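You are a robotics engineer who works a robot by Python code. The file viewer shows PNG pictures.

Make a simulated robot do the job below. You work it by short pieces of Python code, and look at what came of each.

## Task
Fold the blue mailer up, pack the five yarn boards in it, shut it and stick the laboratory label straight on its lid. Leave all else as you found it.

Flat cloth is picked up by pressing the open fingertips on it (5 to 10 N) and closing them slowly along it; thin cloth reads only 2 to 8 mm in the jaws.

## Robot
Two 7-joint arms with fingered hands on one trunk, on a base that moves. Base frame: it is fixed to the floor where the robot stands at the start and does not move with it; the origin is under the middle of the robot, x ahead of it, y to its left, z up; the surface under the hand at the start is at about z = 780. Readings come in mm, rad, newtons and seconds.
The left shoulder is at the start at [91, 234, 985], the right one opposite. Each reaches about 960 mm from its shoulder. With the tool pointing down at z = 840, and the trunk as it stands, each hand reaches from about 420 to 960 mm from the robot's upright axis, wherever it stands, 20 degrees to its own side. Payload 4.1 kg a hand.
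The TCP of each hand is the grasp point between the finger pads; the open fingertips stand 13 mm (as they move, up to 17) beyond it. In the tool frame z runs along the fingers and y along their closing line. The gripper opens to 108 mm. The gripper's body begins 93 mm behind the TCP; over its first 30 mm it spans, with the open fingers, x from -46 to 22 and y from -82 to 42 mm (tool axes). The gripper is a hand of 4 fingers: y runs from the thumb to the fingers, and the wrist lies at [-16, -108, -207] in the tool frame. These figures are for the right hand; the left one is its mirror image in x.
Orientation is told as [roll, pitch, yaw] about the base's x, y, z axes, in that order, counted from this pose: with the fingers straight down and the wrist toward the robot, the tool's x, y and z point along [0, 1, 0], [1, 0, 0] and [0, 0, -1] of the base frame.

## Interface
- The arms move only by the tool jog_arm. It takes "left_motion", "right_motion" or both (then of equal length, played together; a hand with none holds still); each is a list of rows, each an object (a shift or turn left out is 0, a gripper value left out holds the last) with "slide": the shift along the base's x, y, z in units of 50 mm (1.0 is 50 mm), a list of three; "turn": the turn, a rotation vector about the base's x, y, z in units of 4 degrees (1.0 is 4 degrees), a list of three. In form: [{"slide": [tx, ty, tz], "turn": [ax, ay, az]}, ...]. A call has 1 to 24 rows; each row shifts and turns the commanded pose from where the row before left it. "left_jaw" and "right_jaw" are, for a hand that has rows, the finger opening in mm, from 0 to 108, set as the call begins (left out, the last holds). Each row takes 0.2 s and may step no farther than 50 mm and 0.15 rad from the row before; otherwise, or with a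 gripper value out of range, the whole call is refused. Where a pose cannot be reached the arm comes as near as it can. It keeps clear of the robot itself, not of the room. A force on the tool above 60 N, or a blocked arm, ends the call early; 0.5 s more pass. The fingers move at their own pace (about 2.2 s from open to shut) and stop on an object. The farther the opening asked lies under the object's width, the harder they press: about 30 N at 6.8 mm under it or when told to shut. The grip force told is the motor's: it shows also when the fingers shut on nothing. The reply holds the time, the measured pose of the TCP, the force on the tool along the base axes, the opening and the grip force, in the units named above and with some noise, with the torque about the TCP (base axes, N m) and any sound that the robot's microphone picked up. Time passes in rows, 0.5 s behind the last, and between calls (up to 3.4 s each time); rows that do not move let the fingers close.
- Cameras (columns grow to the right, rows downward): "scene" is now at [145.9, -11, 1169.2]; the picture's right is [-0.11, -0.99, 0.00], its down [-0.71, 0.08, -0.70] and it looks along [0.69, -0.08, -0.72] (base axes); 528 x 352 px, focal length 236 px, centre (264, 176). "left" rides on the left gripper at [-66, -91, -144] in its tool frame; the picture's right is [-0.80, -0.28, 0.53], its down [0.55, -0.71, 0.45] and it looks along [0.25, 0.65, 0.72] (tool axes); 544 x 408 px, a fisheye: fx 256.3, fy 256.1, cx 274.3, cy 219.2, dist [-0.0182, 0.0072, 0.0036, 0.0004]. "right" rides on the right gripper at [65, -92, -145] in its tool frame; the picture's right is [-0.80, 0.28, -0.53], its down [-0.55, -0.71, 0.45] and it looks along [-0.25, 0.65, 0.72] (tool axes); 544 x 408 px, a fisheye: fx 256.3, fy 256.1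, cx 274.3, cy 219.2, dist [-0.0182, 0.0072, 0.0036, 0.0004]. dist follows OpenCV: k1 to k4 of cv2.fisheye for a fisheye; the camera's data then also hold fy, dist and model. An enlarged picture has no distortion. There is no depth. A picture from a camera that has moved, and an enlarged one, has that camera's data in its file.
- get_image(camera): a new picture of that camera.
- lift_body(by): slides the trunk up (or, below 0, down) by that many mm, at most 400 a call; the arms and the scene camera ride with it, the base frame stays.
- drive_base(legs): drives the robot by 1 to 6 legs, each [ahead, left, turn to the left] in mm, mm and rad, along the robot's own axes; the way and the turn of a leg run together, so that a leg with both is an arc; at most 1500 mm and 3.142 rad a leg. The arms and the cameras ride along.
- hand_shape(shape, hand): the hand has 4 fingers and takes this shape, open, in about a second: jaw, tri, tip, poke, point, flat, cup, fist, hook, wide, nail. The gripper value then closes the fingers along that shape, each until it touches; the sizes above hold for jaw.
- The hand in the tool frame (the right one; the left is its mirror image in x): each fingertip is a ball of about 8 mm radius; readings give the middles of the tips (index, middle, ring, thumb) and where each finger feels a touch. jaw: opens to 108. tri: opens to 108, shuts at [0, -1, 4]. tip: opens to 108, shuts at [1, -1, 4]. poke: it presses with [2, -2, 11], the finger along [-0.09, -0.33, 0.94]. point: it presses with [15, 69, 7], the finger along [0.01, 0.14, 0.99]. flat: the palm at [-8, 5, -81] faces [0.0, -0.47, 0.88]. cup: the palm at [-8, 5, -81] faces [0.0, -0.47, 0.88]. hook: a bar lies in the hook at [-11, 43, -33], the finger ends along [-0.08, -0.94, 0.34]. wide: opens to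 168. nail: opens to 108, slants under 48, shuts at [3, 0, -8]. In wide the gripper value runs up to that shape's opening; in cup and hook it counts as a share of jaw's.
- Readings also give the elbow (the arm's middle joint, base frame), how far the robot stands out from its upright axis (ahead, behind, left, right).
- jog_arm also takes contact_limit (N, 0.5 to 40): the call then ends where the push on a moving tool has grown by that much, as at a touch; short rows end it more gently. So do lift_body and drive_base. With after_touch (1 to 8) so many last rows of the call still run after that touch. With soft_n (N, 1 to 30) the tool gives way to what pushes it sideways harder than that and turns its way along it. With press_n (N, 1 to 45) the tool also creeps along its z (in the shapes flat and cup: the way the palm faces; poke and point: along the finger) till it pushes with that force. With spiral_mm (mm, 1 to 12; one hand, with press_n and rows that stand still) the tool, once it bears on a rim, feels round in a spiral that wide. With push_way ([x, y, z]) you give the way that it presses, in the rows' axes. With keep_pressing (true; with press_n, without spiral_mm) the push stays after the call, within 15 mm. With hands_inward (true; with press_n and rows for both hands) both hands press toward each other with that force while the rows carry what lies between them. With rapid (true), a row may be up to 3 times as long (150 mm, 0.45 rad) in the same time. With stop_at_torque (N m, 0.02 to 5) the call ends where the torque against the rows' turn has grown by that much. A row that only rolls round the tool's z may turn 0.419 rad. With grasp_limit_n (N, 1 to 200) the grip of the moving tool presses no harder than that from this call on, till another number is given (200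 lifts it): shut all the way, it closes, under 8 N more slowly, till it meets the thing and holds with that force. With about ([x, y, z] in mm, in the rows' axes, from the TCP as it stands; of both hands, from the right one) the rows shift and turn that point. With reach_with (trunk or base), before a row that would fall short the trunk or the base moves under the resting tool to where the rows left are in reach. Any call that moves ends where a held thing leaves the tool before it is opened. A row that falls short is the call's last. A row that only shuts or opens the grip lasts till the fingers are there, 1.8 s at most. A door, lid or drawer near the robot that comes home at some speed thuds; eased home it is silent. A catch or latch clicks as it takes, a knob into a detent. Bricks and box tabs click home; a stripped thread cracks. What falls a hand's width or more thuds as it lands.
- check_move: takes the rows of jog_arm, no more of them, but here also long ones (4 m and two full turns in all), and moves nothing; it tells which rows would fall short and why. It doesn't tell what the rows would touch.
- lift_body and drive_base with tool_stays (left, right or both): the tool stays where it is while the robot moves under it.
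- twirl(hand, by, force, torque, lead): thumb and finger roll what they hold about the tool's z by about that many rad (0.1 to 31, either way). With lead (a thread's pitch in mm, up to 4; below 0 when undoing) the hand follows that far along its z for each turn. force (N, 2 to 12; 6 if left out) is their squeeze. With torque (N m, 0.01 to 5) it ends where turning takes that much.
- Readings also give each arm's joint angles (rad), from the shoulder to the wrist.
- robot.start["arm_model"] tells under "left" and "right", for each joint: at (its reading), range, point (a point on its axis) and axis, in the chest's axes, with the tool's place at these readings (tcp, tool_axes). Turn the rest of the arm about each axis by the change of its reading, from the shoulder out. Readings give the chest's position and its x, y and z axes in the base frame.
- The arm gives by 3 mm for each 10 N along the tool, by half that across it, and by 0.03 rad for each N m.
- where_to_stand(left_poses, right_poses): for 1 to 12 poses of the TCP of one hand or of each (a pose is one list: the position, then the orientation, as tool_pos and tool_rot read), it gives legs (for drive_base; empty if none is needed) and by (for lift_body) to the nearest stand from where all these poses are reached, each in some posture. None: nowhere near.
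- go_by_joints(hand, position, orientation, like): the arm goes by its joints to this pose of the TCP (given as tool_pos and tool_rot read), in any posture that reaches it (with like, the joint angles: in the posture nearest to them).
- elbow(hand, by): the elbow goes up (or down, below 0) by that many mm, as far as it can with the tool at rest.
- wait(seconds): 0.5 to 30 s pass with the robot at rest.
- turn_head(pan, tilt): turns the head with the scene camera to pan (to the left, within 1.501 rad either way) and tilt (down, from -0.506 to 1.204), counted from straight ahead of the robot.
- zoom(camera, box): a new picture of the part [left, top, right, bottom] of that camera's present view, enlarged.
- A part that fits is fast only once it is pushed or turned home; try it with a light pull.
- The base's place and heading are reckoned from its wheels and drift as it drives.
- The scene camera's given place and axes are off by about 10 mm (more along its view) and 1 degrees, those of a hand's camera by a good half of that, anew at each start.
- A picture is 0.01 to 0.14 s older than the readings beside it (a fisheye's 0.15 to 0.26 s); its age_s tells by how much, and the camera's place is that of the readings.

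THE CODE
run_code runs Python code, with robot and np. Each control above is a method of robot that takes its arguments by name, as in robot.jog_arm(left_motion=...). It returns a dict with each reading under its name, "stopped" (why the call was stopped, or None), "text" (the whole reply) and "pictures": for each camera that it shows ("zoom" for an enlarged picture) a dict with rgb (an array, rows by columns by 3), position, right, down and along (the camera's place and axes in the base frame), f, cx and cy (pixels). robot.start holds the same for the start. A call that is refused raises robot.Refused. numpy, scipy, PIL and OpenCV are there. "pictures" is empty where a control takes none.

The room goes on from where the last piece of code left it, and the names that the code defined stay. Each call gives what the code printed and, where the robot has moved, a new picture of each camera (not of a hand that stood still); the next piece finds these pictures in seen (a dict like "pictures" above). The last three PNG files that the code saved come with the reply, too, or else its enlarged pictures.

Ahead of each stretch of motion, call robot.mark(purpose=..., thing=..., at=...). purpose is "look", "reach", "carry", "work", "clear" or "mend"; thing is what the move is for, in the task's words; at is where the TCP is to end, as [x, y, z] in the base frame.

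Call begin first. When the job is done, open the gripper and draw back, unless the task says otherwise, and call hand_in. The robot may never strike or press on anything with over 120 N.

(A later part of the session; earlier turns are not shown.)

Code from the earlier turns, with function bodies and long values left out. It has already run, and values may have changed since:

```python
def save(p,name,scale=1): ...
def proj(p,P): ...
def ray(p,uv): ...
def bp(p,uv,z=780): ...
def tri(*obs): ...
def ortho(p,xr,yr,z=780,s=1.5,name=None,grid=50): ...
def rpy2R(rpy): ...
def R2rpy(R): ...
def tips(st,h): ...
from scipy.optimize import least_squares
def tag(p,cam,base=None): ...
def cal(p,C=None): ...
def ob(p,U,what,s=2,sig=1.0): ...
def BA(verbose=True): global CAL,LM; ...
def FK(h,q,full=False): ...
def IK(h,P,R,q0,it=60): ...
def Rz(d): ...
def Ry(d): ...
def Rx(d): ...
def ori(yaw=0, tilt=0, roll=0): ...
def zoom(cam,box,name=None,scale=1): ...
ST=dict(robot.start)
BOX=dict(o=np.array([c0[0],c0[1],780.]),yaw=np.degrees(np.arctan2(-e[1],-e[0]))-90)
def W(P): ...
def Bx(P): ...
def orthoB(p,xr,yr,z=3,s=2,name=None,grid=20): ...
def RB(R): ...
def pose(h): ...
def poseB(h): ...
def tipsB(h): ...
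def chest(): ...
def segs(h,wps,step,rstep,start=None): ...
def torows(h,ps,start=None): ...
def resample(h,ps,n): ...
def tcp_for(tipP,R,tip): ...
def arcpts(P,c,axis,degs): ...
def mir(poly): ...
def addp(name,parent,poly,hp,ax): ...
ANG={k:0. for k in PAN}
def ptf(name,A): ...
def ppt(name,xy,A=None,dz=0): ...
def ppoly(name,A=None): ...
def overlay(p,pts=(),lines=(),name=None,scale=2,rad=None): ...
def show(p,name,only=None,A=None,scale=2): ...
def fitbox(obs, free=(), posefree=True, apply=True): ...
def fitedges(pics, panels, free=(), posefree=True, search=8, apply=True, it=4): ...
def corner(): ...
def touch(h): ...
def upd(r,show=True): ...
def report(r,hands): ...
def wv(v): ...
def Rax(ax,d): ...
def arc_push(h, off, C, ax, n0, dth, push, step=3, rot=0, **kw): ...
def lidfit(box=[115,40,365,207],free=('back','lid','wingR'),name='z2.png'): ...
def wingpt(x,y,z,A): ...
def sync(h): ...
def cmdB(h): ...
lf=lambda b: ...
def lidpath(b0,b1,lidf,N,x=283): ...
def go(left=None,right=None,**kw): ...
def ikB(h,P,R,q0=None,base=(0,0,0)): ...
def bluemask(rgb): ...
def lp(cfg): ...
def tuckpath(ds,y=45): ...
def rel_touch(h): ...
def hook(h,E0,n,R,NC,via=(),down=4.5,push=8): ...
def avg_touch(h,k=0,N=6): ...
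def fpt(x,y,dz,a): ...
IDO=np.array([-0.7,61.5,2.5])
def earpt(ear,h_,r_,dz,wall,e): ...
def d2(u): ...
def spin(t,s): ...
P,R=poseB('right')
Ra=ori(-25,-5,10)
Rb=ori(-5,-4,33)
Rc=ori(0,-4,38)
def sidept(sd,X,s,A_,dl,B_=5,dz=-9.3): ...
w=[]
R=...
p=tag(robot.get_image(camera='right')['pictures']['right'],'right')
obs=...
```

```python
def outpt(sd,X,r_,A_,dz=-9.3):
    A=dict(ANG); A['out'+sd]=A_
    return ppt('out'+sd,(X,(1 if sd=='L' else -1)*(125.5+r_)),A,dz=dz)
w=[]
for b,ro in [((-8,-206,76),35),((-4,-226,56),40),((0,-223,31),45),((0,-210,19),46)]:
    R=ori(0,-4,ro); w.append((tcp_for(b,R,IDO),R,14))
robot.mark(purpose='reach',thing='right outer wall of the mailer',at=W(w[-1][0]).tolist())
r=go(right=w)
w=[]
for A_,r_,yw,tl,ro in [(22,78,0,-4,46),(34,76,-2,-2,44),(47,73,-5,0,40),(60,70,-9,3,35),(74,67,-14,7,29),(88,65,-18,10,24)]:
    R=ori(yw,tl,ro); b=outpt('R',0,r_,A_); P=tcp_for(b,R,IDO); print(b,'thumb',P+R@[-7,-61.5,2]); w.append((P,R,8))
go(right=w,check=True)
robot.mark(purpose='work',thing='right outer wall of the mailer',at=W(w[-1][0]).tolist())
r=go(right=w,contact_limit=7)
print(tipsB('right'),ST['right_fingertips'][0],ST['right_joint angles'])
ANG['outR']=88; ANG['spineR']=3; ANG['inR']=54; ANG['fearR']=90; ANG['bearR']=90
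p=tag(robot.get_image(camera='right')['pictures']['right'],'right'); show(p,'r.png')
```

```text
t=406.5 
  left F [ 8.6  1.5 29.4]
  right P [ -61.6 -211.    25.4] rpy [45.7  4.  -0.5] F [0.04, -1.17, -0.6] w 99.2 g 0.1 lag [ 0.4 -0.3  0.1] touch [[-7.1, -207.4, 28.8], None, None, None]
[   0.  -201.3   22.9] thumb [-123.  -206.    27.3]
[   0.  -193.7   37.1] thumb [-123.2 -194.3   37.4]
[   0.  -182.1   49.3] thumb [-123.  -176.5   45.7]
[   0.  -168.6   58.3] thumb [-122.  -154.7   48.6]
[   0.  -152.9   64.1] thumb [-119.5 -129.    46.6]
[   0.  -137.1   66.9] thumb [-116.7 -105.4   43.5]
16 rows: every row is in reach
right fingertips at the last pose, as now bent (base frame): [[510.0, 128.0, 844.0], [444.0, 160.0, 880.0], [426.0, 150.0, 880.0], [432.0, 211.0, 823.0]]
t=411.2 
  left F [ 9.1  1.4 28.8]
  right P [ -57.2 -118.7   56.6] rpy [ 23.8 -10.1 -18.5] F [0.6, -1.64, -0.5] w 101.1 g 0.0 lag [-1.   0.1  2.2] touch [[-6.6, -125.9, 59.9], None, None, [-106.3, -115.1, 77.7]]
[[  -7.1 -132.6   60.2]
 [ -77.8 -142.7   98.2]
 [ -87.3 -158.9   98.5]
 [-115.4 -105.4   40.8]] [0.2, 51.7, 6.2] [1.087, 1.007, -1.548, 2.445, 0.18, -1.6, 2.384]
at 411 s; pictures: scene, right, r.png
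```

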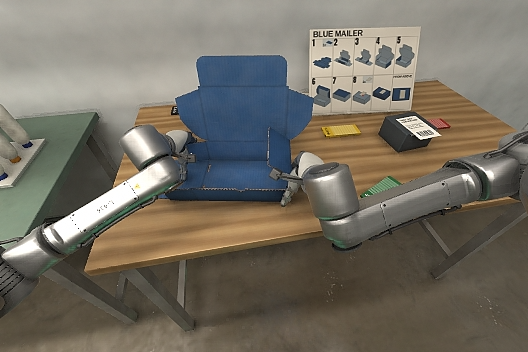

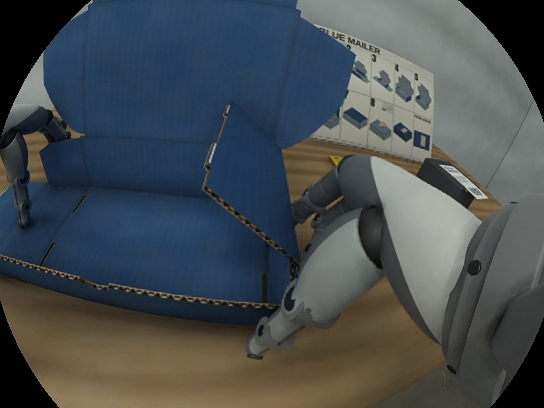

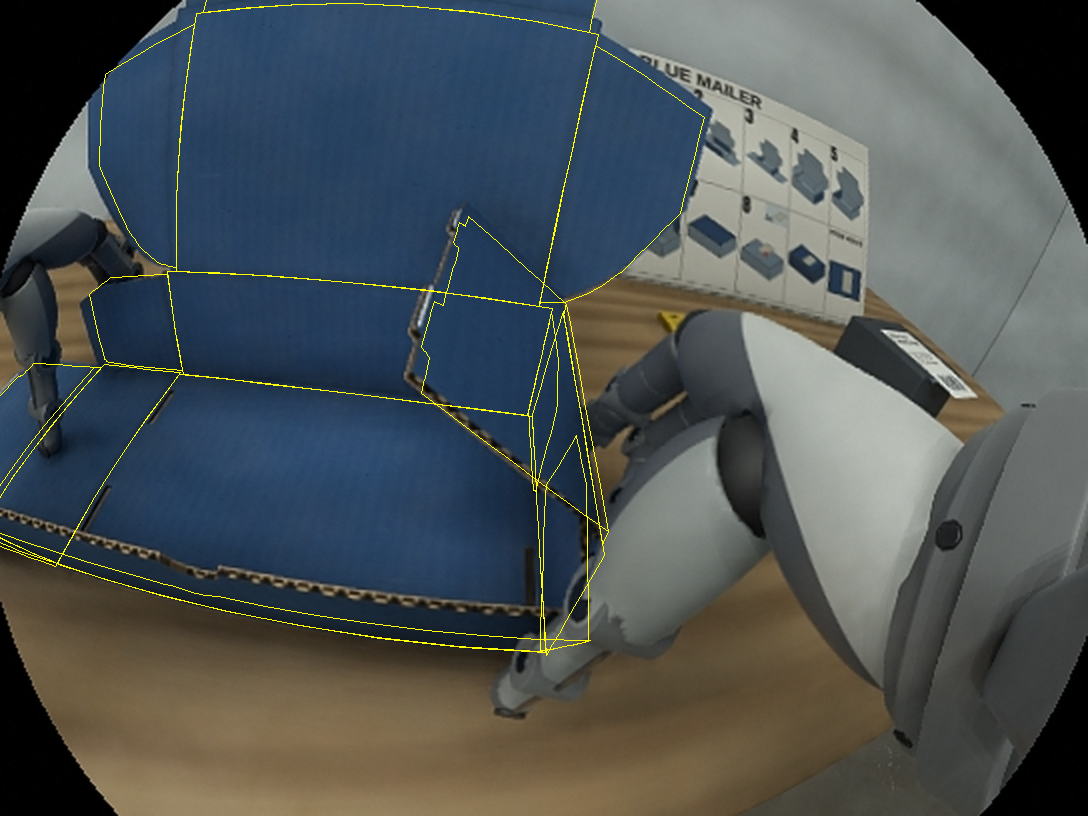

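```python
P,R=cmdB('right'); y=R[:,1]
robot.mark(purpose='work',thing='front wall of the mailer, tipped upright',at=W(P+[15,-4,0]).tolist())
r=go(right=[(P+[15,-4,0],R,4)],hold=1,right_jaw=86)
print(tipsB('right'),ST['right_fingertips'],Bx(np.array(ST['right_elbow'])))
ANG['front']=86
p=tag(robot.get_image(camera='right')['pictures']['right'],'right'); show(p,'r.png')
zz=zoom('right',[180,170,340,340],'z1.png',1)
```

```text
t=412.8 
  left F [ 7.2  4.3 28.3]
  right P [ -44.2 -121.9   58.2] rpy [ 23.8 -10.1 -18.3] F [-1.1, -2.15, 0.0] w 68.7 g 2.6 lag [ 1.1 -0.6  0.6] touch [[-14.3, -125.8, 62.7], None, None, None]
[[ -13.8 -131.5   62.8]
 [ -67.  -149.6  110.3]
 [ -75.6 -167.4  109.5]
 [ -77.8 -113.5   48.4]] [[0.0, 32.2, 1.2], [-9.0, -3.6, -62.5], [-27.0, -6.3, -70.1], [-3.8, -35.7, 2.3]] [-193.  -510.1  256.5]
at 413 s; pictures: scene, right, r.png, z1.png
```

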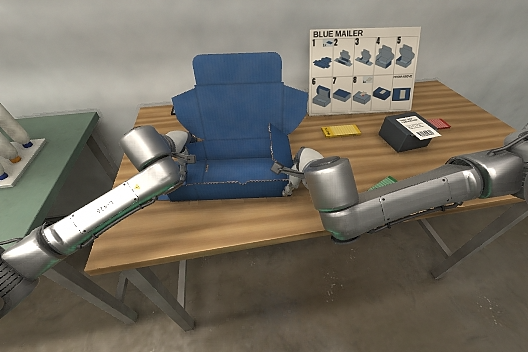

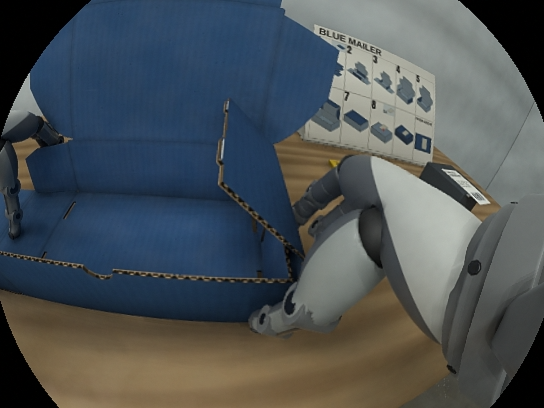

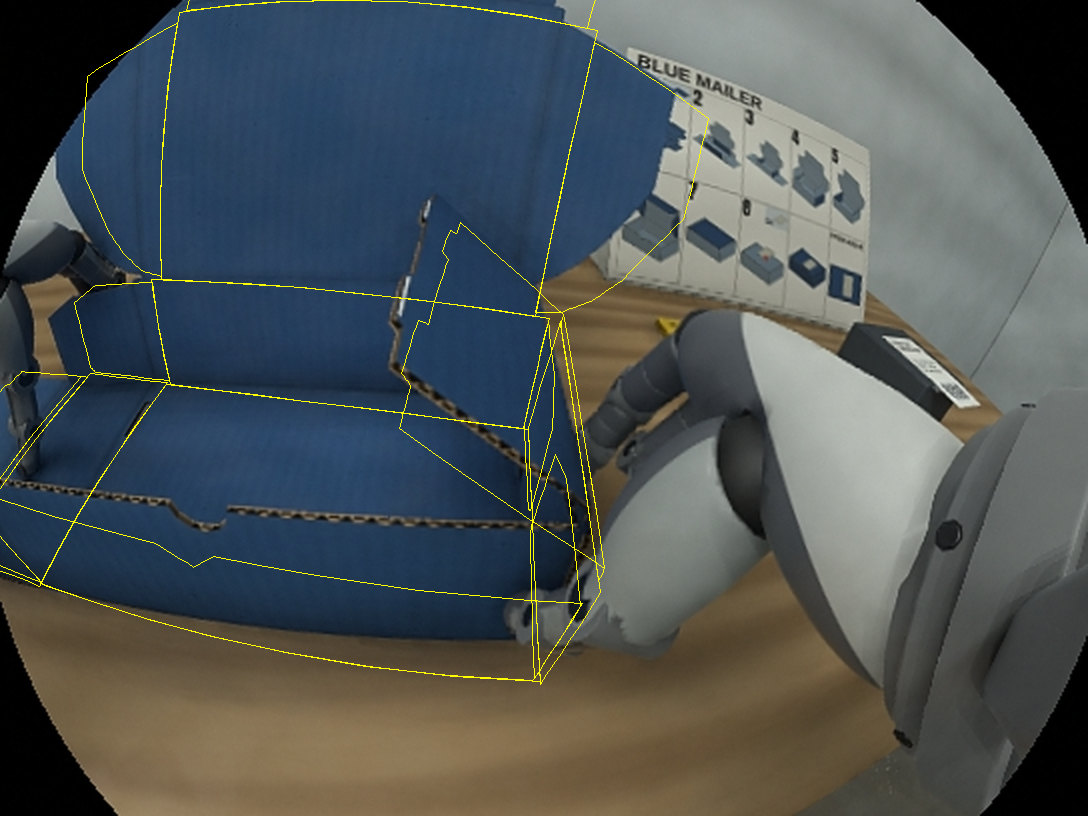

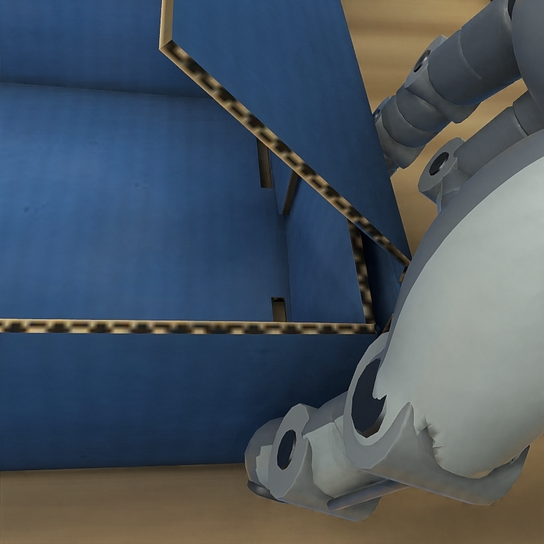

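```python
pl=tag(robot.get_image(camera='left')['pictures']['left'],'left')
ANG['front']=90
obs=[(p,(437,196),'inR',(75.7,-283)),(p,(391,369),'inR',(-75.7,-283)),(p,(574,525),'front',(-158.3,-122.3)),(p,(228,508),'front',(-158.3,-11)),(p,(169,501),'front',(-158.3,11)),(p,(674,92),'wingR',(287.5,-182)),
(p,(143,277),'lid',(158,114.5)),(p,(153,381),'base',(81.5,125.5)),(p,(560,21),'lid',(317.8,-114.5)),(zz,d2((286,217)),'bearR',(86,-197)),(zz,d2((280,297)),'base',(-28,-119)),(zz,d2((266,187)),'base',(28,-119))]
fitbox(obs,free=['front','back','lid','outR','inR'],posefree=True,apply=True)
show(p,'r.png'); show(pl,'l.png'); show(zz,'z1.png',scale=1)
print(BOX, poseB('right')[0], np.degrees(R2rpy(poseB('right')[1])), tipsB('right'), tipsB('left'))
```

```text
shift [10.84, 3.01, 4.7] {'front': 92.0, 'back': 89.4, 'lid': -11.1, 'outR': 96.4, 'inR': 40.0} res [3.8, 0.8, 4.6, 7.6, 8.0, 8.0, 3.0, 2.1, 5.8, 5.5, 4.0, 0.9]
{'o': array([598.5, 232.6, 780. ]), 'yaw': np.float64(-28.469626253089395)} [ -65.1 -120.    58.2] [ 23.8 -10.1 -23. ] [[ -35.5 -132.    62.8]
 [ -90.1 -145.8  110.3]
 [-100.1 -162.7  109.5]
 [ -97.8 -108.8   48.4]] [[112.4 151.9  32.1]
 [113.2 171.1  29.6]
 [114.9 188.3  35.4]
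 [-10.5 181.2   7.6]]
at 413 s; pictures: r.png, l.png, z1.png
```

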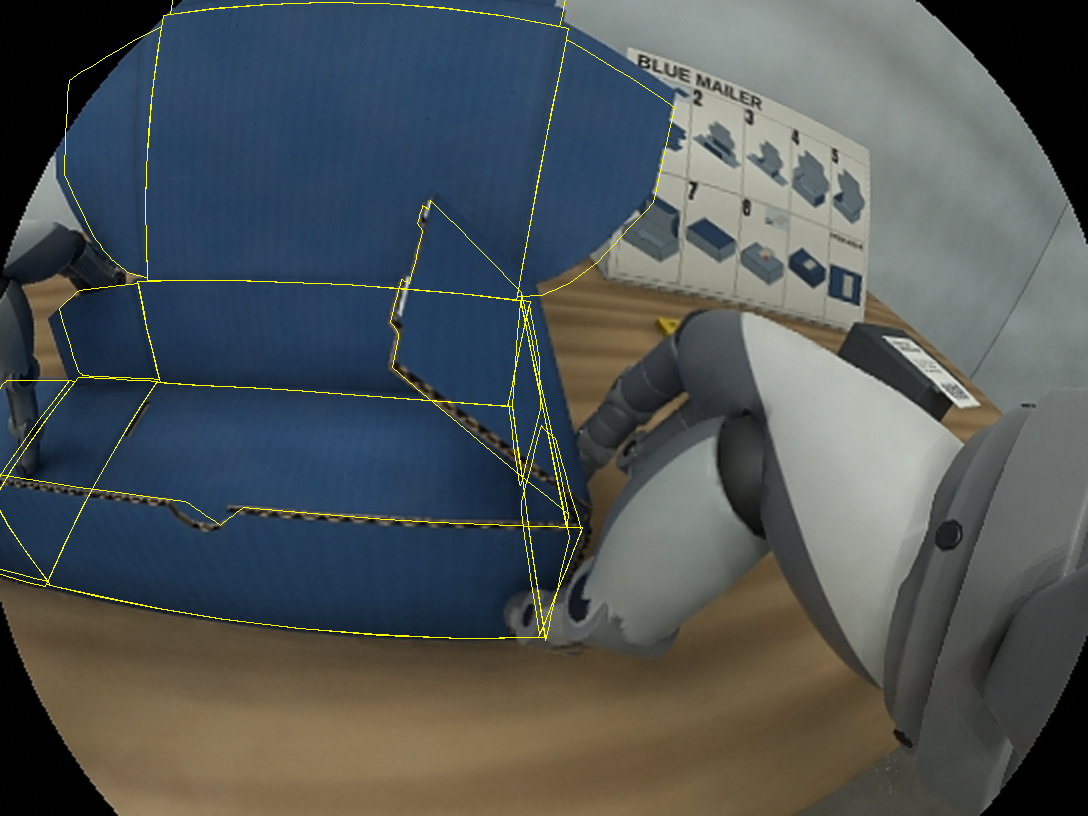

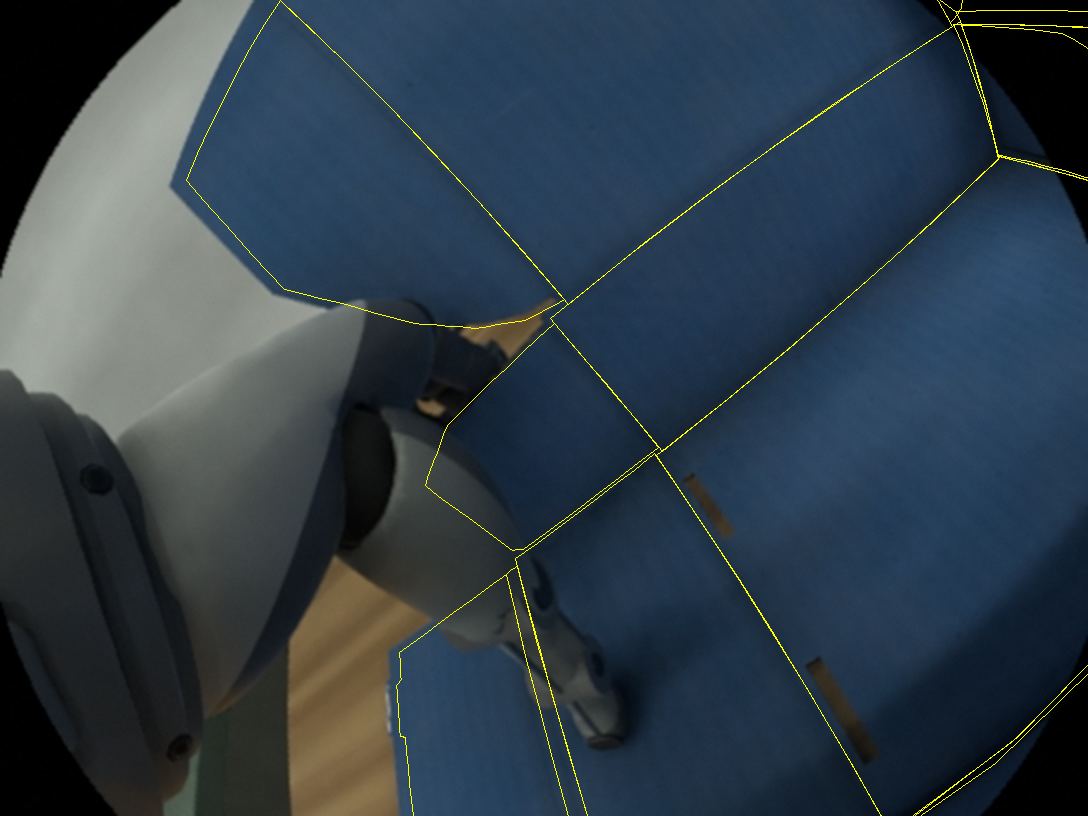

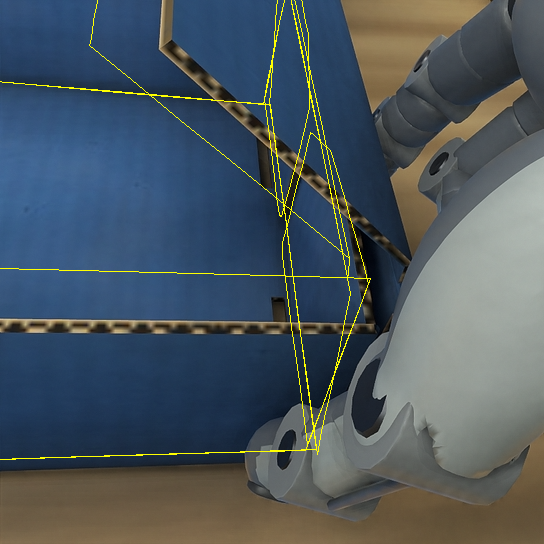

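```python
r=upd(robot.get_image(camera='right'),False); p=tag(r['pictures']['right'],'right')
print(r['text'])
save(p,'r0.png',2)
zz=zoom('right',[180,170,340,340],'z1.png',1)
zs=zoom('scene',[150,90,340,220],'zs.png',2)
```

```text
taken
at 413 s; pictures: r0.png, z1.png, zs.png
```

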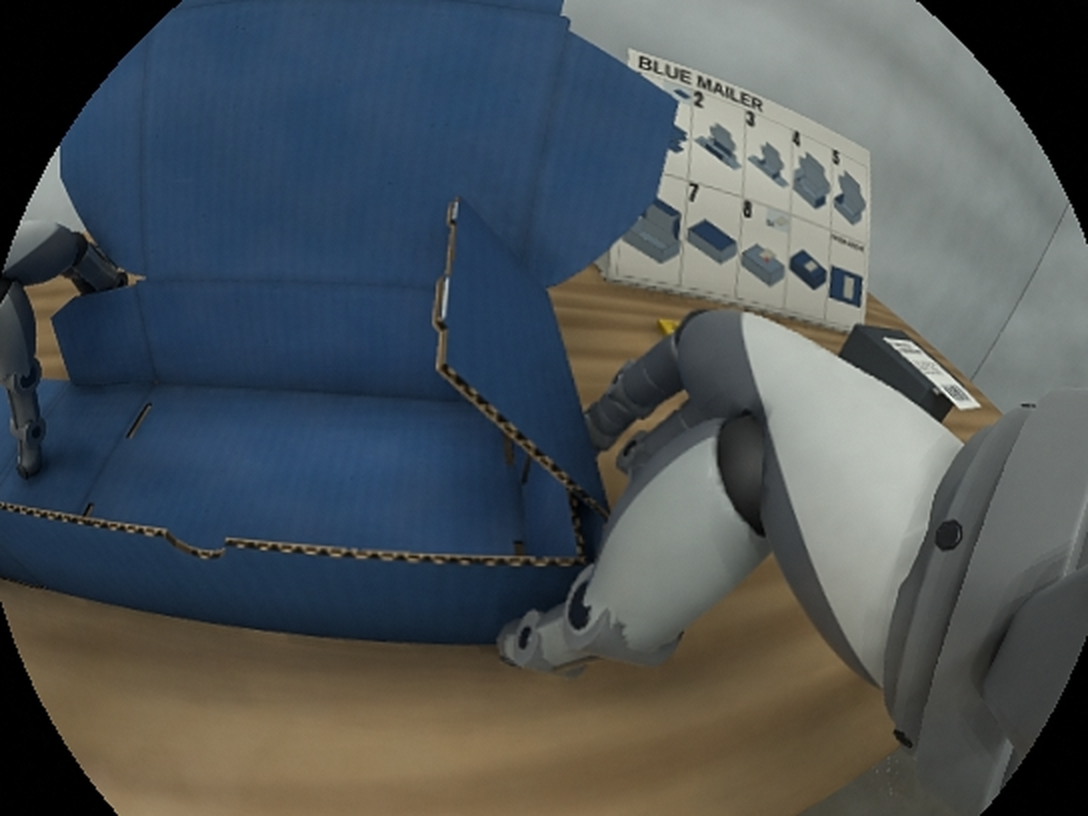

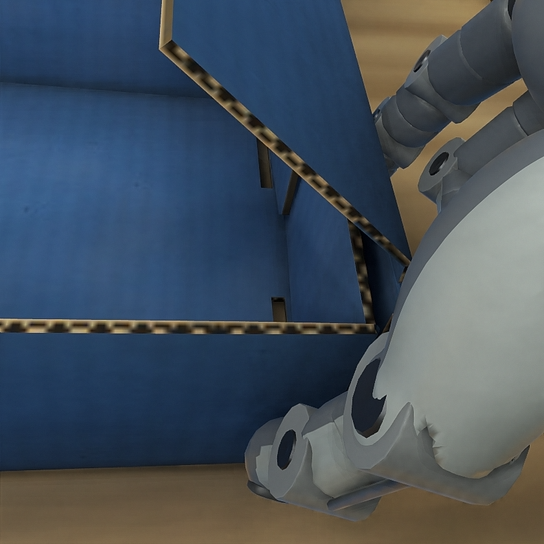

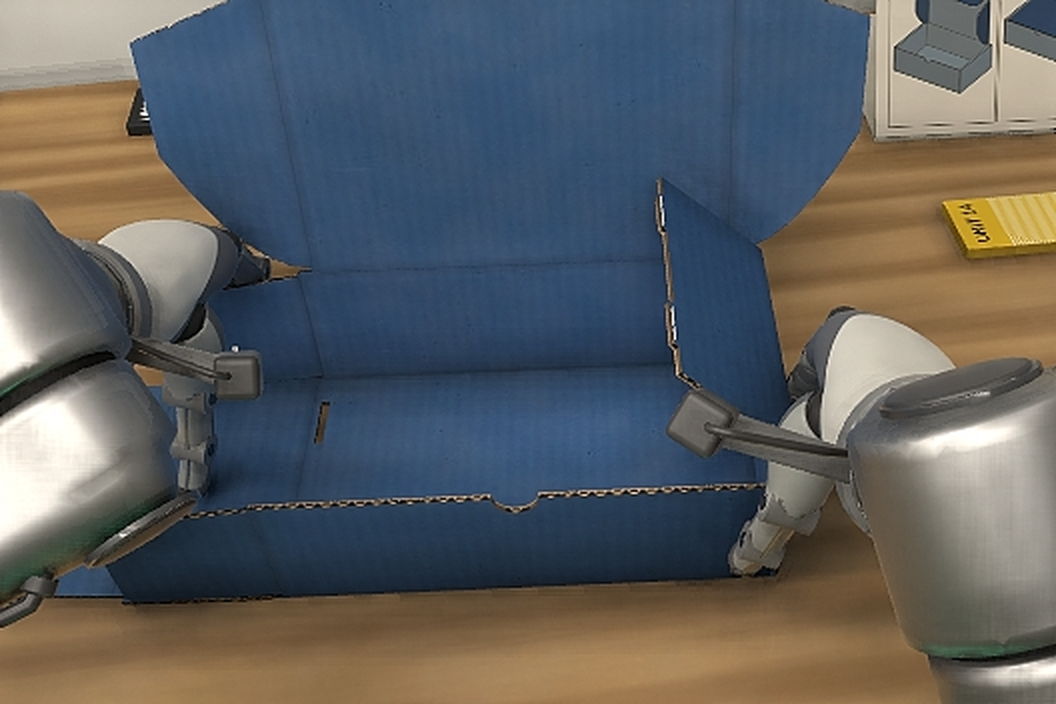

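```python
r=upd(robot.wait(seconds=0.5),False); report(r,['left','right'])
ANG['front']=80; ANG['outR']=86; ANG['inR']=52
obs=[(p,(458,198),'inR',(75.7,-283)),(p,(441,368),'inR',(-75.7,-283)),(p,(586,560),'front',(-158.3,-122.3)),(p,(226,541),'front',(-158.3,-11)),(p,(165,532),'front',(-158.3,11)),(p,(677,100),'wingR',(287.5,-182)),
(p,(145,278),'lid',(158,114.5)),(p,(156,382),'base',(81.5,125.5)),(p,(562,16),'lid',(317.8,-114.5)),(zz,d2((286,217)),'bearR',(86,-197)),(zz,d2((280,297)),'base',(-28,-119)),(zz,d2((266,187)),'base',(28,-119)),(p,(548,288),'inR',(78.5,-209.3)),
(zs,(660,178),'inR',(75.7,-283)),(zs,(758,245),'inR',(78.5,-209.3)),(zs,(538,493),'front',(-158.3,-11)),(zs,(311,270),'lid',(158,114.5)),(zs,(326,402),'base',(58,119))]
fitbox(obs,free=['front','back','lid','outR','inR','bearR'],posefree=True,apply=True)
show(p,'r.png'); show(zs,'zs.png')
print(BOX, poseB('right')[0], np.degrees(R2rpy(poseB('right')[1])), tipsB('right'),ST['right_fingertips'])
```

```text
t=413.7 
  left P [ 52.1 166.6  21.3] rpy [  0.9 -13.   -6. ] F [7.18, 4.09, 28.36] w 108.0 g 0.1 lag [ 0.3 -0.6 -3.2] touch [[73.4, 150.9, 77.2], None, None, [-12.6, 180.0, 2.2]]
  right P [ -64.9 -120.    58.6] rpy [ 23.8 -10.3 -22.9] F [-0.43, -1.16, 0.24] w 86.5 g 0.0 lag [ 0.9 -0.7  0.2] touch [[-14.6, -132.2, 65.0], [-75.4, -133.5, 84.6], None, None]
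shift [1.74, 1.17, -0.34] {'front': 81.5, 'back': 90.2, 'lid': -9.7, 'outR': 86.8, 'inR': 49.4, 'bearR': 87.3} res [1.9, 1.4, 1.3, 1.8, 2.4, 4.0, 1.9, 1.0, 6.7, 0.3, 6.1, 4.2, 3.9, 2.6, 3.4, 2.1, 2.5, 0.4]
{'o': array([600.6, 232.8, 780. ]), 'yaw': np.float64(-28.81309880675186)} [ -66.  -121.6   58.6] [ 23.8 -10.3 -22.6] [[ -17.1 -140.3   64.4]
 [ -88.3 -145.2   99.7]
 [ -99.1 -161.2  100.5]
 [-113.5 -107.6   46.2]] [[-0.1, 52.5, 4.0], [-10.6, -4.0, -51.2], [-27.3, -7.7, -60.1], [-6.2, -50.7, 1.0]]
at 414 s; pictures: scene, r.png, zs.png
```

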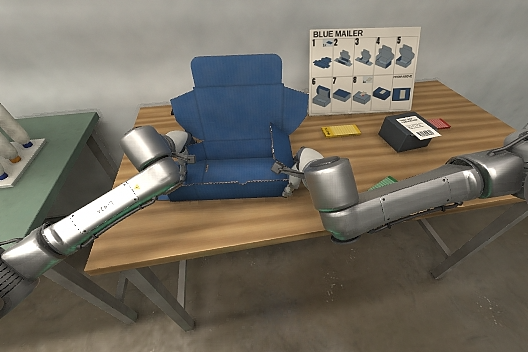

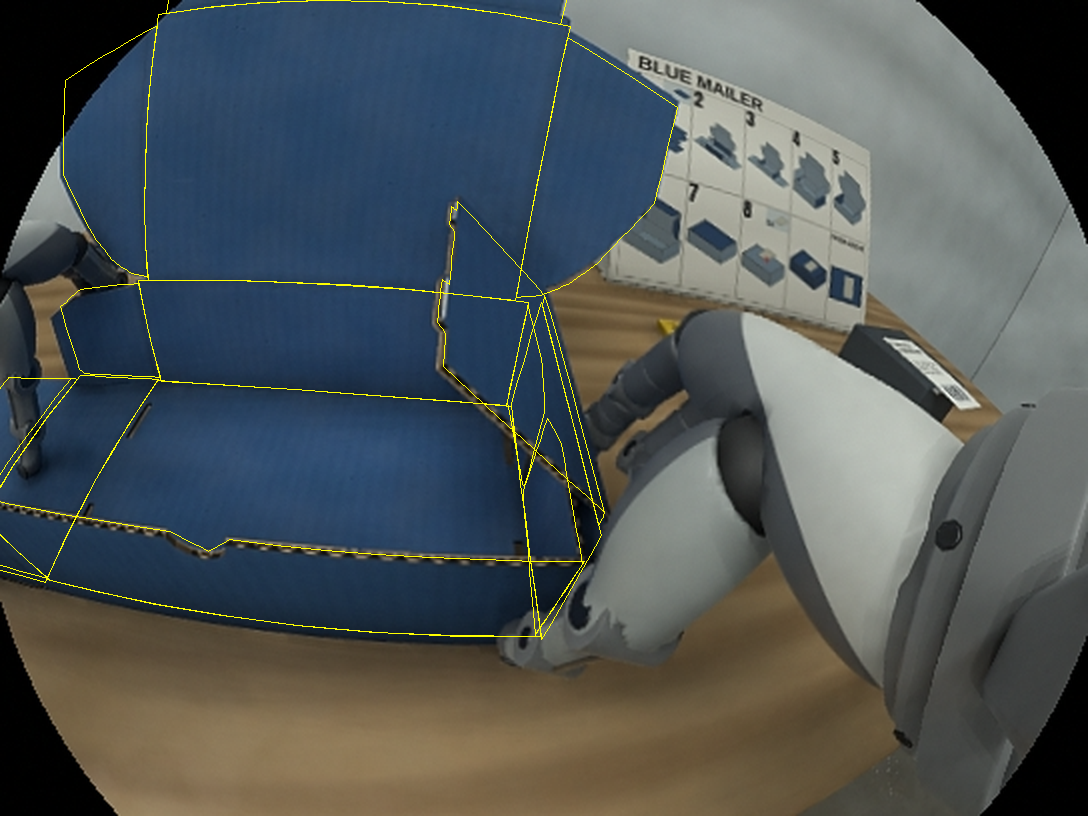

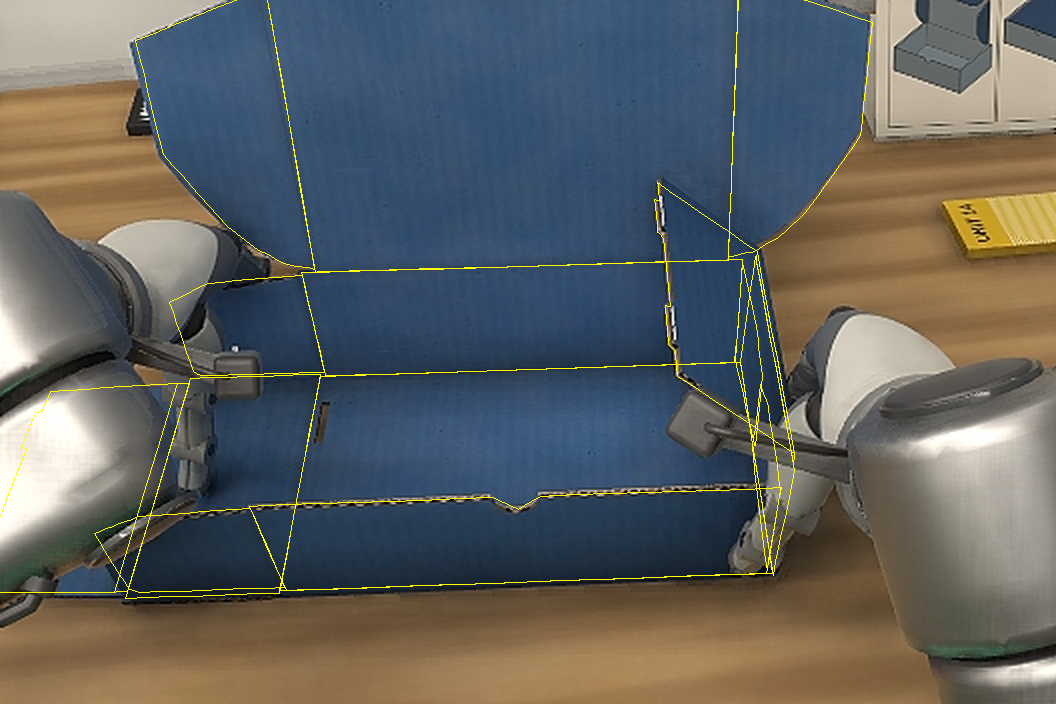

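```python
def two(T,I,zp,tT,tI,anchor=0):
    v=np.array(tI,float)-tT; v/=np.linalg.norm(v); u=np.array(I,float)-T; u/=np.linalg.norm(u)
    def fr(a,z):
        z=np.array(z,float); z=z-a*(a@z); z/=np.linalg.norm(z); return np.stack([np.cross(a,z),a,z],1)
    R=fr(u,zp)@fr(v,[0,0,1]).T
    P=(1-anchor)*(np.array(T,float)-R@tT)+anchor*(np.array(I,float)-R@np.array(tI))
    return P,R
ft=np.array(ST['right_fingertips']); tI,tT=ft[0],ft[3]
P1,R1=two((-119,-146,60),(-17,-139,65),(0,0.5,-0.87),tT,tI,1)
tI2,tT2=np.array([0,35.5,-1.]),np.array([-4,-35,-2.])
P2,R2=two((-80,-143,66),(-9,-138,65),(0,0.5,-0.87),tT2,tI2,1)
P3,R3=two((-62,-135,67),(8,-137,66),(0,0.5,-0.87),tT2,tI2,0)
print(np.degrees(R2rpy(R1)),np.degrees(R2rpy(R3)))
robot.mark(purpose='work',thing='right outer wall of the mailer',at=W(P3).tolist())
r=go(right=[(P1,R1,12)],quiet=True)
r=go(right=[(P2,R2,6),(P3,R3,5)],hold=2,right_jaw=54)
print(tipsB('right'),ST['right_fingertips'])
p=tag(robot.get_image(camera='right')['pictures']['right'],'right'); show(p,'r.png')
```

```text
[30.  -2.6  0.2] [29.8  1.7 -4.9]
t=417.2 stopped in row 11 (right hand): the held thing left the tool; the commanded pose is now the measured one
  left F [ 6.8  9.1 29.6]
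  right P [ -26.3 -140.4   68.2] rpy [29.9  1.8 -4.8] F [-5.84, -14.27, 0.69] w 37.4 g 0.0 lag [ 0.9  2.7 -1.1] touch [[-1.4, -137.2, 69.5], None, None, [-50.1, -135.4, 71.1]]
[[  -0.6 -145.5   73.8]
 [ -30.7 -174.4  109.5]
 [ -37.3 -193.1  107.1]
 [ -54.4 -143.9   76.9]] [[0.7, 25.8, -7.0], [-9.1, -2.9, -52.8], [-27.0, -7.8, -60.2], [-1.1, -28.0, -9.7]]
at 417 s; pictures: scene, right, r.png
```

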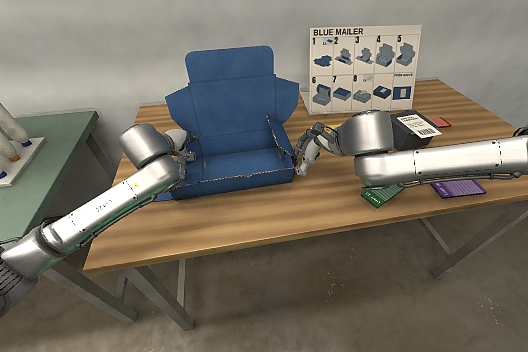

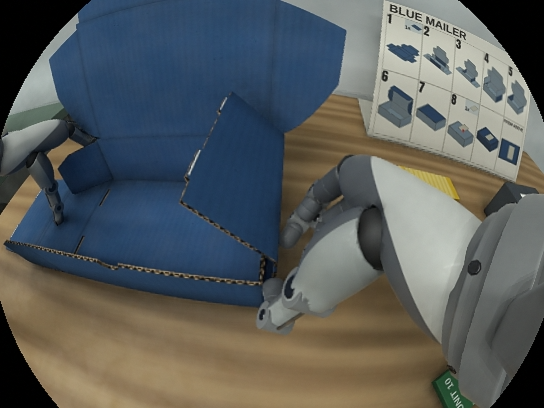

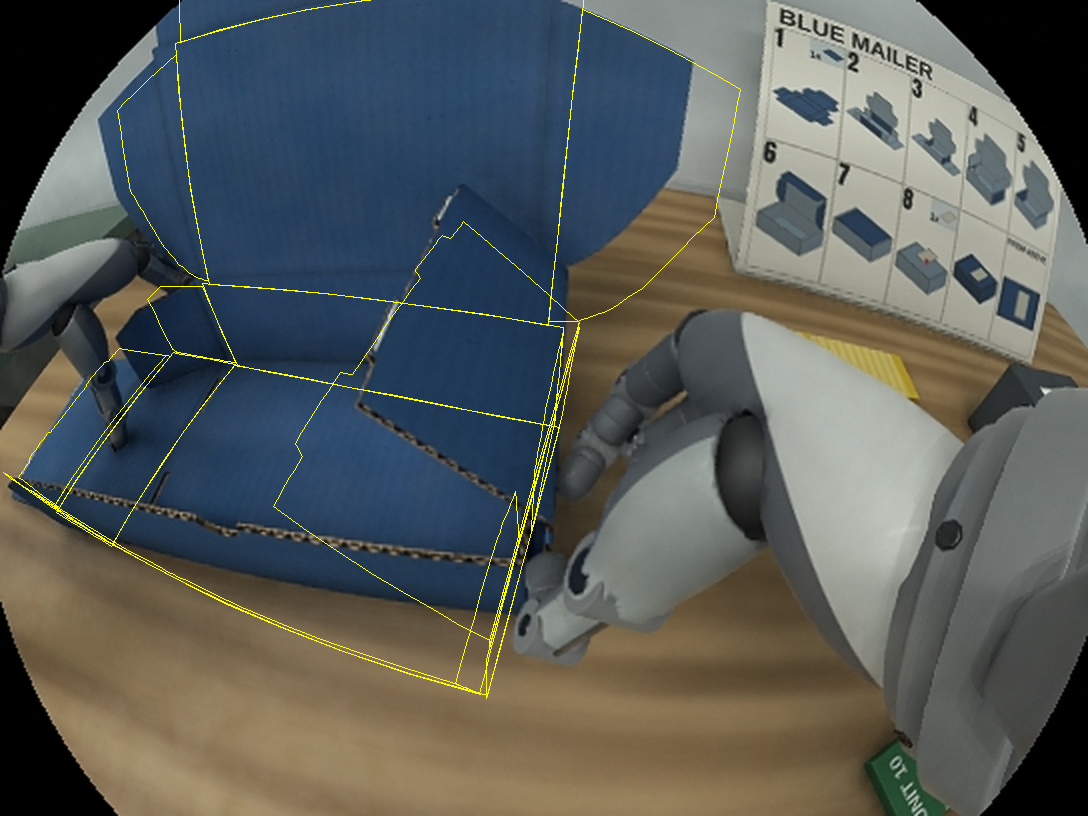

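```python
r=upd(robot.wait(seconds=0.5),False); report(r,['left','right'])
print(ST['right_fingertips'])
p=tag(robot.get_image(camera='right')['pictures']['right'],'right'); save(p,'r0.png',2)
pl=tag(robot.get_image(camera='left')['pictures']['left'],'left'); save(pl,'l0.png',2)
zs=zoom('scene',[150,90,340,220],'zs.png',2)
```

```text
t=418.2 
  left P [ 49.3 166.   22.8] rpy [  0.5 -12.9  -5.1] F [5.45, 5.19, 30.01] w 106.5 g 0.0 lag [ 0.4 -0.9 -4.7] touch [[72.7, 148.7, 75.1], [83.2, 165.9, 107.1], None, [-15.2, 178.7, 3.2]]
  right P [ -26.  -142.1   69.3] rpy [29.8  1.8 -4.6] F [0.8, -7.97, 1.06] w 56.6 g 0.0 lag [ 0.6  4.4 -2.2] touch [[10.4, -140.9, 72.2], None, None, [-63.4, -136.2, 66.3]]
[[-0.2, 38.8, -3.7], [-8.5, -3.4, -51.0], [-27.0, -7.8, -60.2], [-2.7, -38.4, -4.6]]
at 419 s; pictures: scene, right, r0.png, l0.png, zs.png
```

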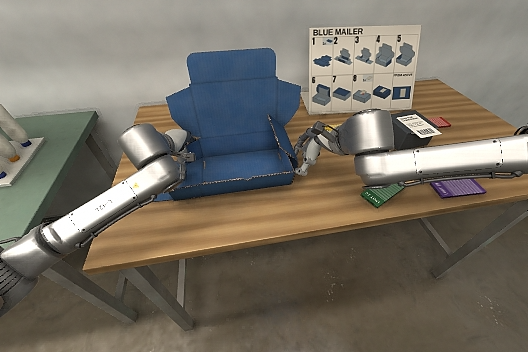

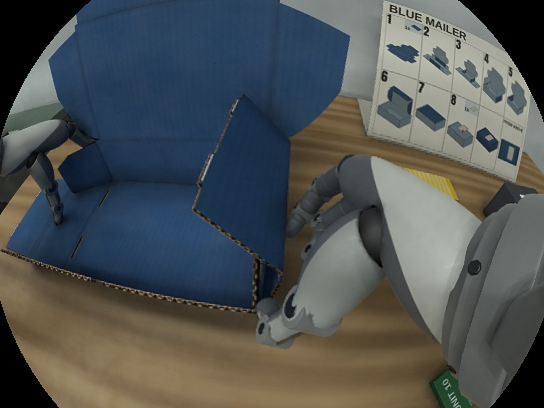

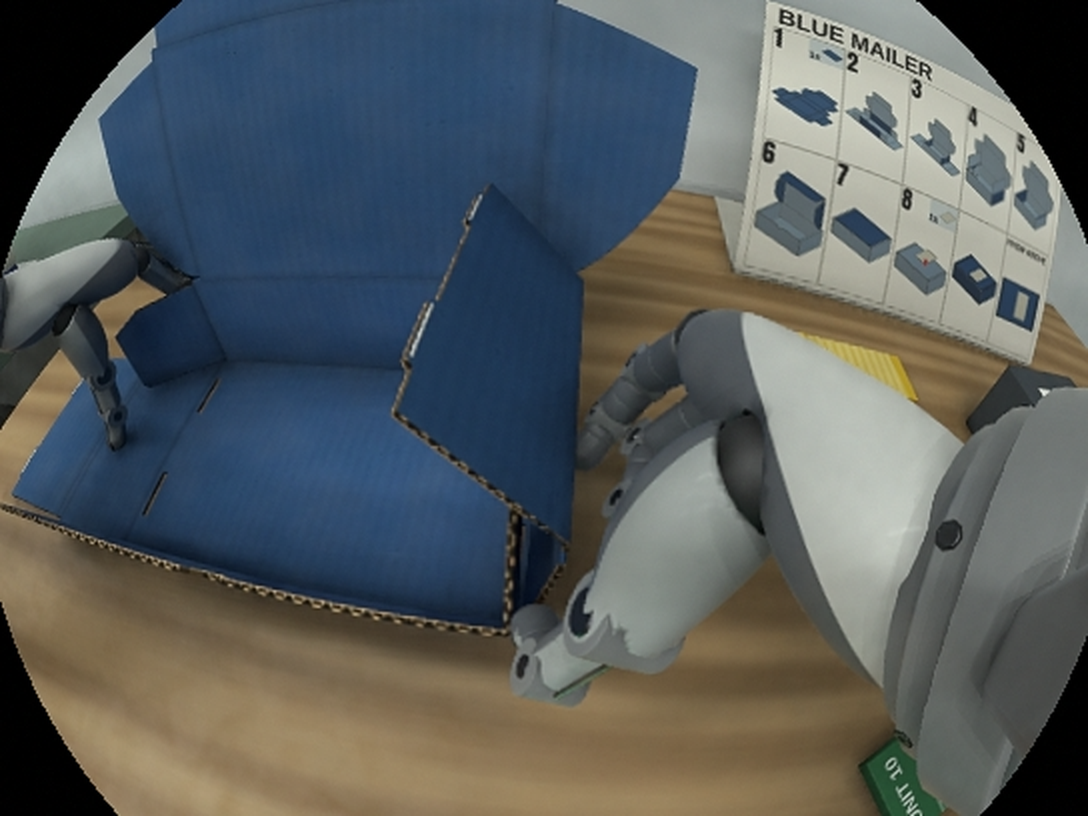

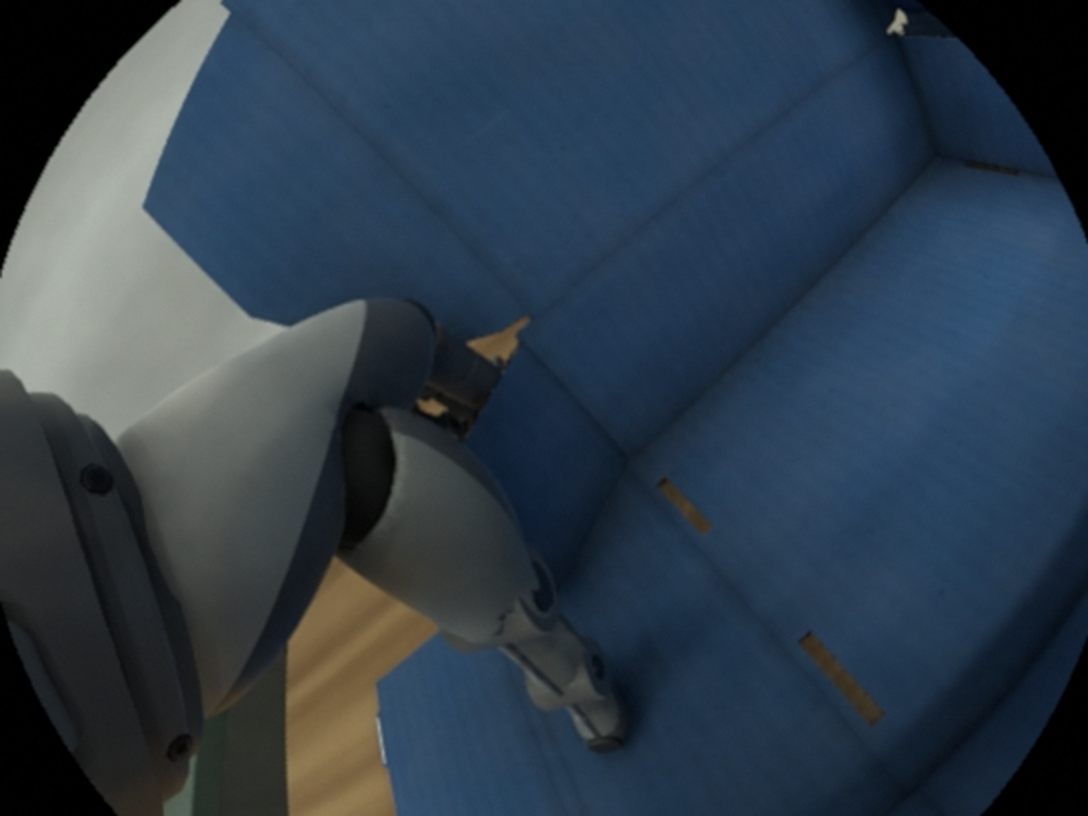

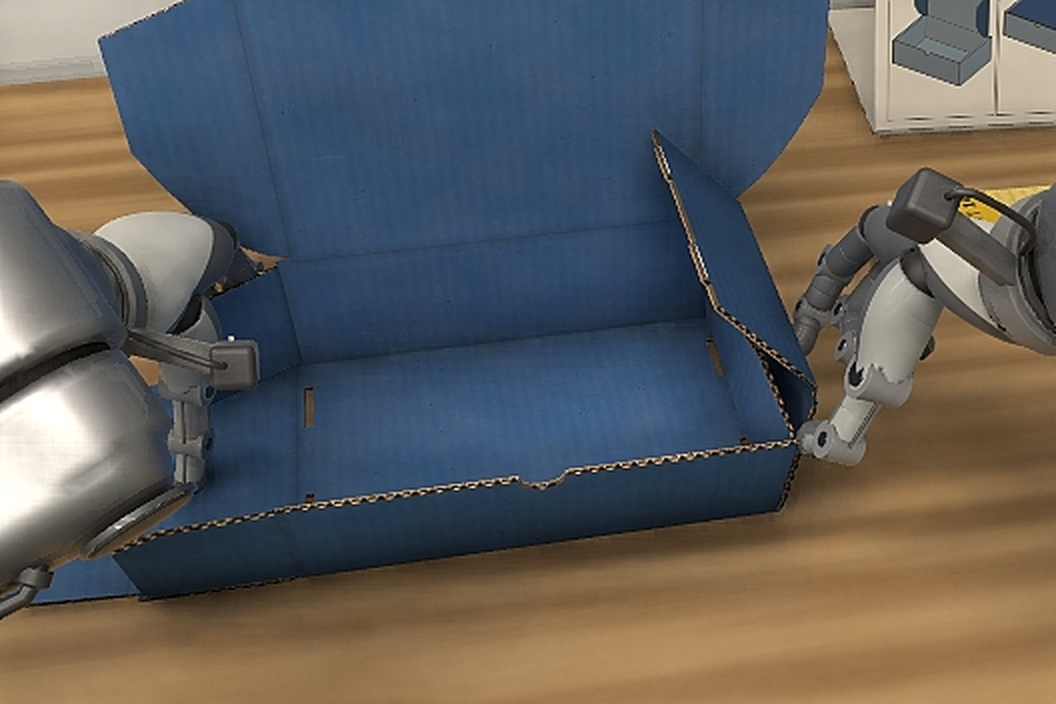

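```python
LIFT=[0.0]
def fitbox2(obs,free=(),apply=True,ypiv=125.5,liftfree=True):
    pc={id(o[0]):cal(o[0]) for o in obs}
    def f(x):
        A=dict(ANG); A.update(zip(free,x[4:])); r=[]
        for p_,U,k,xy in obs:
            Q=ppt(k,xy,A,xy[2] if len(xy)>2 else 0)
            if k not in ('outL','spineL','inL'): Q=Rax([-1,0,0],x[3])@(Q-[0,ypiv,2.3])+[0,ypiv,2.3]
            P=W(Rz(x[2])@Q+[x[0],x[1],0]); r+=list(proj(pc[id(p_)],P)-np.array(U)/2)
        return np.r_[r,x[:3]*0.01,x[3]*(0.01 if liftfree else 100),(x[4:]-[ANG[k] for k in free])*0.002]
    s=least_squares(f,np.r_[0,0,0,0,[ANG[k] for k in free]],loss='soft_l1'); x=s.x
    print('shift',np.round(x[:3],2).tolist(),'lift %.2f'%x[3],{k:round(v,1) for k,v in zip(free,x[4:].tolist())},'res',np.round(np.hypot(*s.fun[:2*len(obs)].reshape(-1,2).T),1).tolist())
    if apply:
        ANG.update(zip(free,x[4:].tolist())); BOX['o']=W([x[0],x[1],0]); BOX['yaw']+=x[2]; LIFT[0]=x[3]
ANG['bearL']=35; ANG['front']=70
obs=[(p,(490,183),'inR',(75.7,-283)),(p,(394,413),'inR',(-75.7,-283)),(p,(509,633),'front',(-158.3,-122.3)),(p,(697,68),'wingR',(287.5,-182)),(p,(100,120),'wingL',(287.5,182)),
(p,(197,277),'lid',(158,114.5)),(p,(227,359),'base',(81.5,122.5)),(p,(569,547),'inR',(-78.5,-209.3)),(p,(581,276),'inR',(78.5,-209.3)),(p,(150,387),'bearL',(86,197)),(p,(14,496),'inL',(-75.7,283)),
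(pl,(627,457),'base',(81.5,122.5)),(pl,(936,157),'base',(81.5,-122.3)),(pl,(663,481),'base',(58,119)),(pl,(876,720),'base',(-58,119)),(pl,(377,684),'inL',(75.7,283)),(pl,(528,319),'lid',(158,114.5)),
(zs,(655,131),'inR',(75.7,-283)),(zs,(718,309),'inR',(-75.7,-283)),(zs,(568,474),'front',(-158.3,-11)),(zs,(794,441),'front',(-158.3,-122.3)),(zs,(780,509),'base',(-81.5,-124)),(zs,(287,260),'lid',(158,114.5)),(zs,(309,388),'base',(58,119)),(zs,(709,339),'base',(58,-119))]
fitbox2(obs,free=['front','back','lid','outR','inR','bearL'])
print(BOX, poseB('right')[0], np.degrees(R2rpy(poseB('right')[1])), tipsB('right'),touch('right'),tipsB('left'),touch('left'))
```

```text
shift [20.8, 0.21, 7.81] lift 0.37 {'front': 71.1, 'back': 88.3, 'lid': -5.3, 'outR': 80.4, 'inR': 49.4, 'bearL': 29.5} res [2.0, 1.2, 4.2, 1.9, 0.4, 4.4, 2.4, 2.7, 2.6, 0.3, 1.1, 3.8, 1.8, 3.1, 4.9, 3.6, 2.3, 1.0, 2.2, 0.9, 2.7, 1.2, 3.1, 2.2, 1.2]
{'o': array([618.9, 222.9, 780. ]), 'yaw': np.float64(-20.99955404713438)} [ -65.7 -134.6   69.3] [ 29.8   1.8 -12.5] [[ -28.2 -145.    71.2]
 [ -74.9 -166.1  109.4]
 [ -83.7 -185.3  108.4]
 [-104.1 -130.9   73.1]] [[-29.5, -138.4, 72.2], None, None, [-102.0, -123.7, 66.3]] [[ 99.7 141.1  27.7]
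 [112.1 156.7  32.4]
 [115.8 173.8  37. ]
 [-10.6 182.9   8.6]] [[71.6, 140.1, 75.1], [84.3, 155.7, 107.1], None, [-11.4, 181.7, 3.2]]
at 419 s; pictures: none, as the robot has not moved
```

```python
P,R=poseB('right'); sync('right')
robot.mark(purpose='mend',thing='right side wall of the mailer',at=W([-15,-215,95]).tolist())
r=go(right=[(P+[7,0,0],R,4),(P+[13,-3,0],R,4),(P+[18,-30,3],R,16),(P+[30,-75,14],ori(12,0,18),25)],quiet=True)
r=upd(robot.hand_shape(shape='jaw',hand='right'),False); sync('right'); report(r,['right'])
p=tag(robot.get_image(camera='right')['pictures']['right'],'right'); ANG['outR']=58; show(p,'r.png')
print(ST['right_joint angles'],Bx(np.array(ST['right_elbow'])))
```

```text
t=421.9 
  left F [ 6.1  2.6 30.2]
  right P [ -34.9 -207.3   81.7] rpy [18.2 -0.2 11.7] F [-0.68, -0.47, 0.3] w 100.2 g 0.1 lag [0. 0. 0.] touch [[28.1, -180.9, 75.4], None, None, None]
[1.471, 1.347, -1.74, 2.058, 1.1, -0.475, 1.173] [-389.1 -500.7  392.9]
at 422 s; pictures: scene, right, r.png
```

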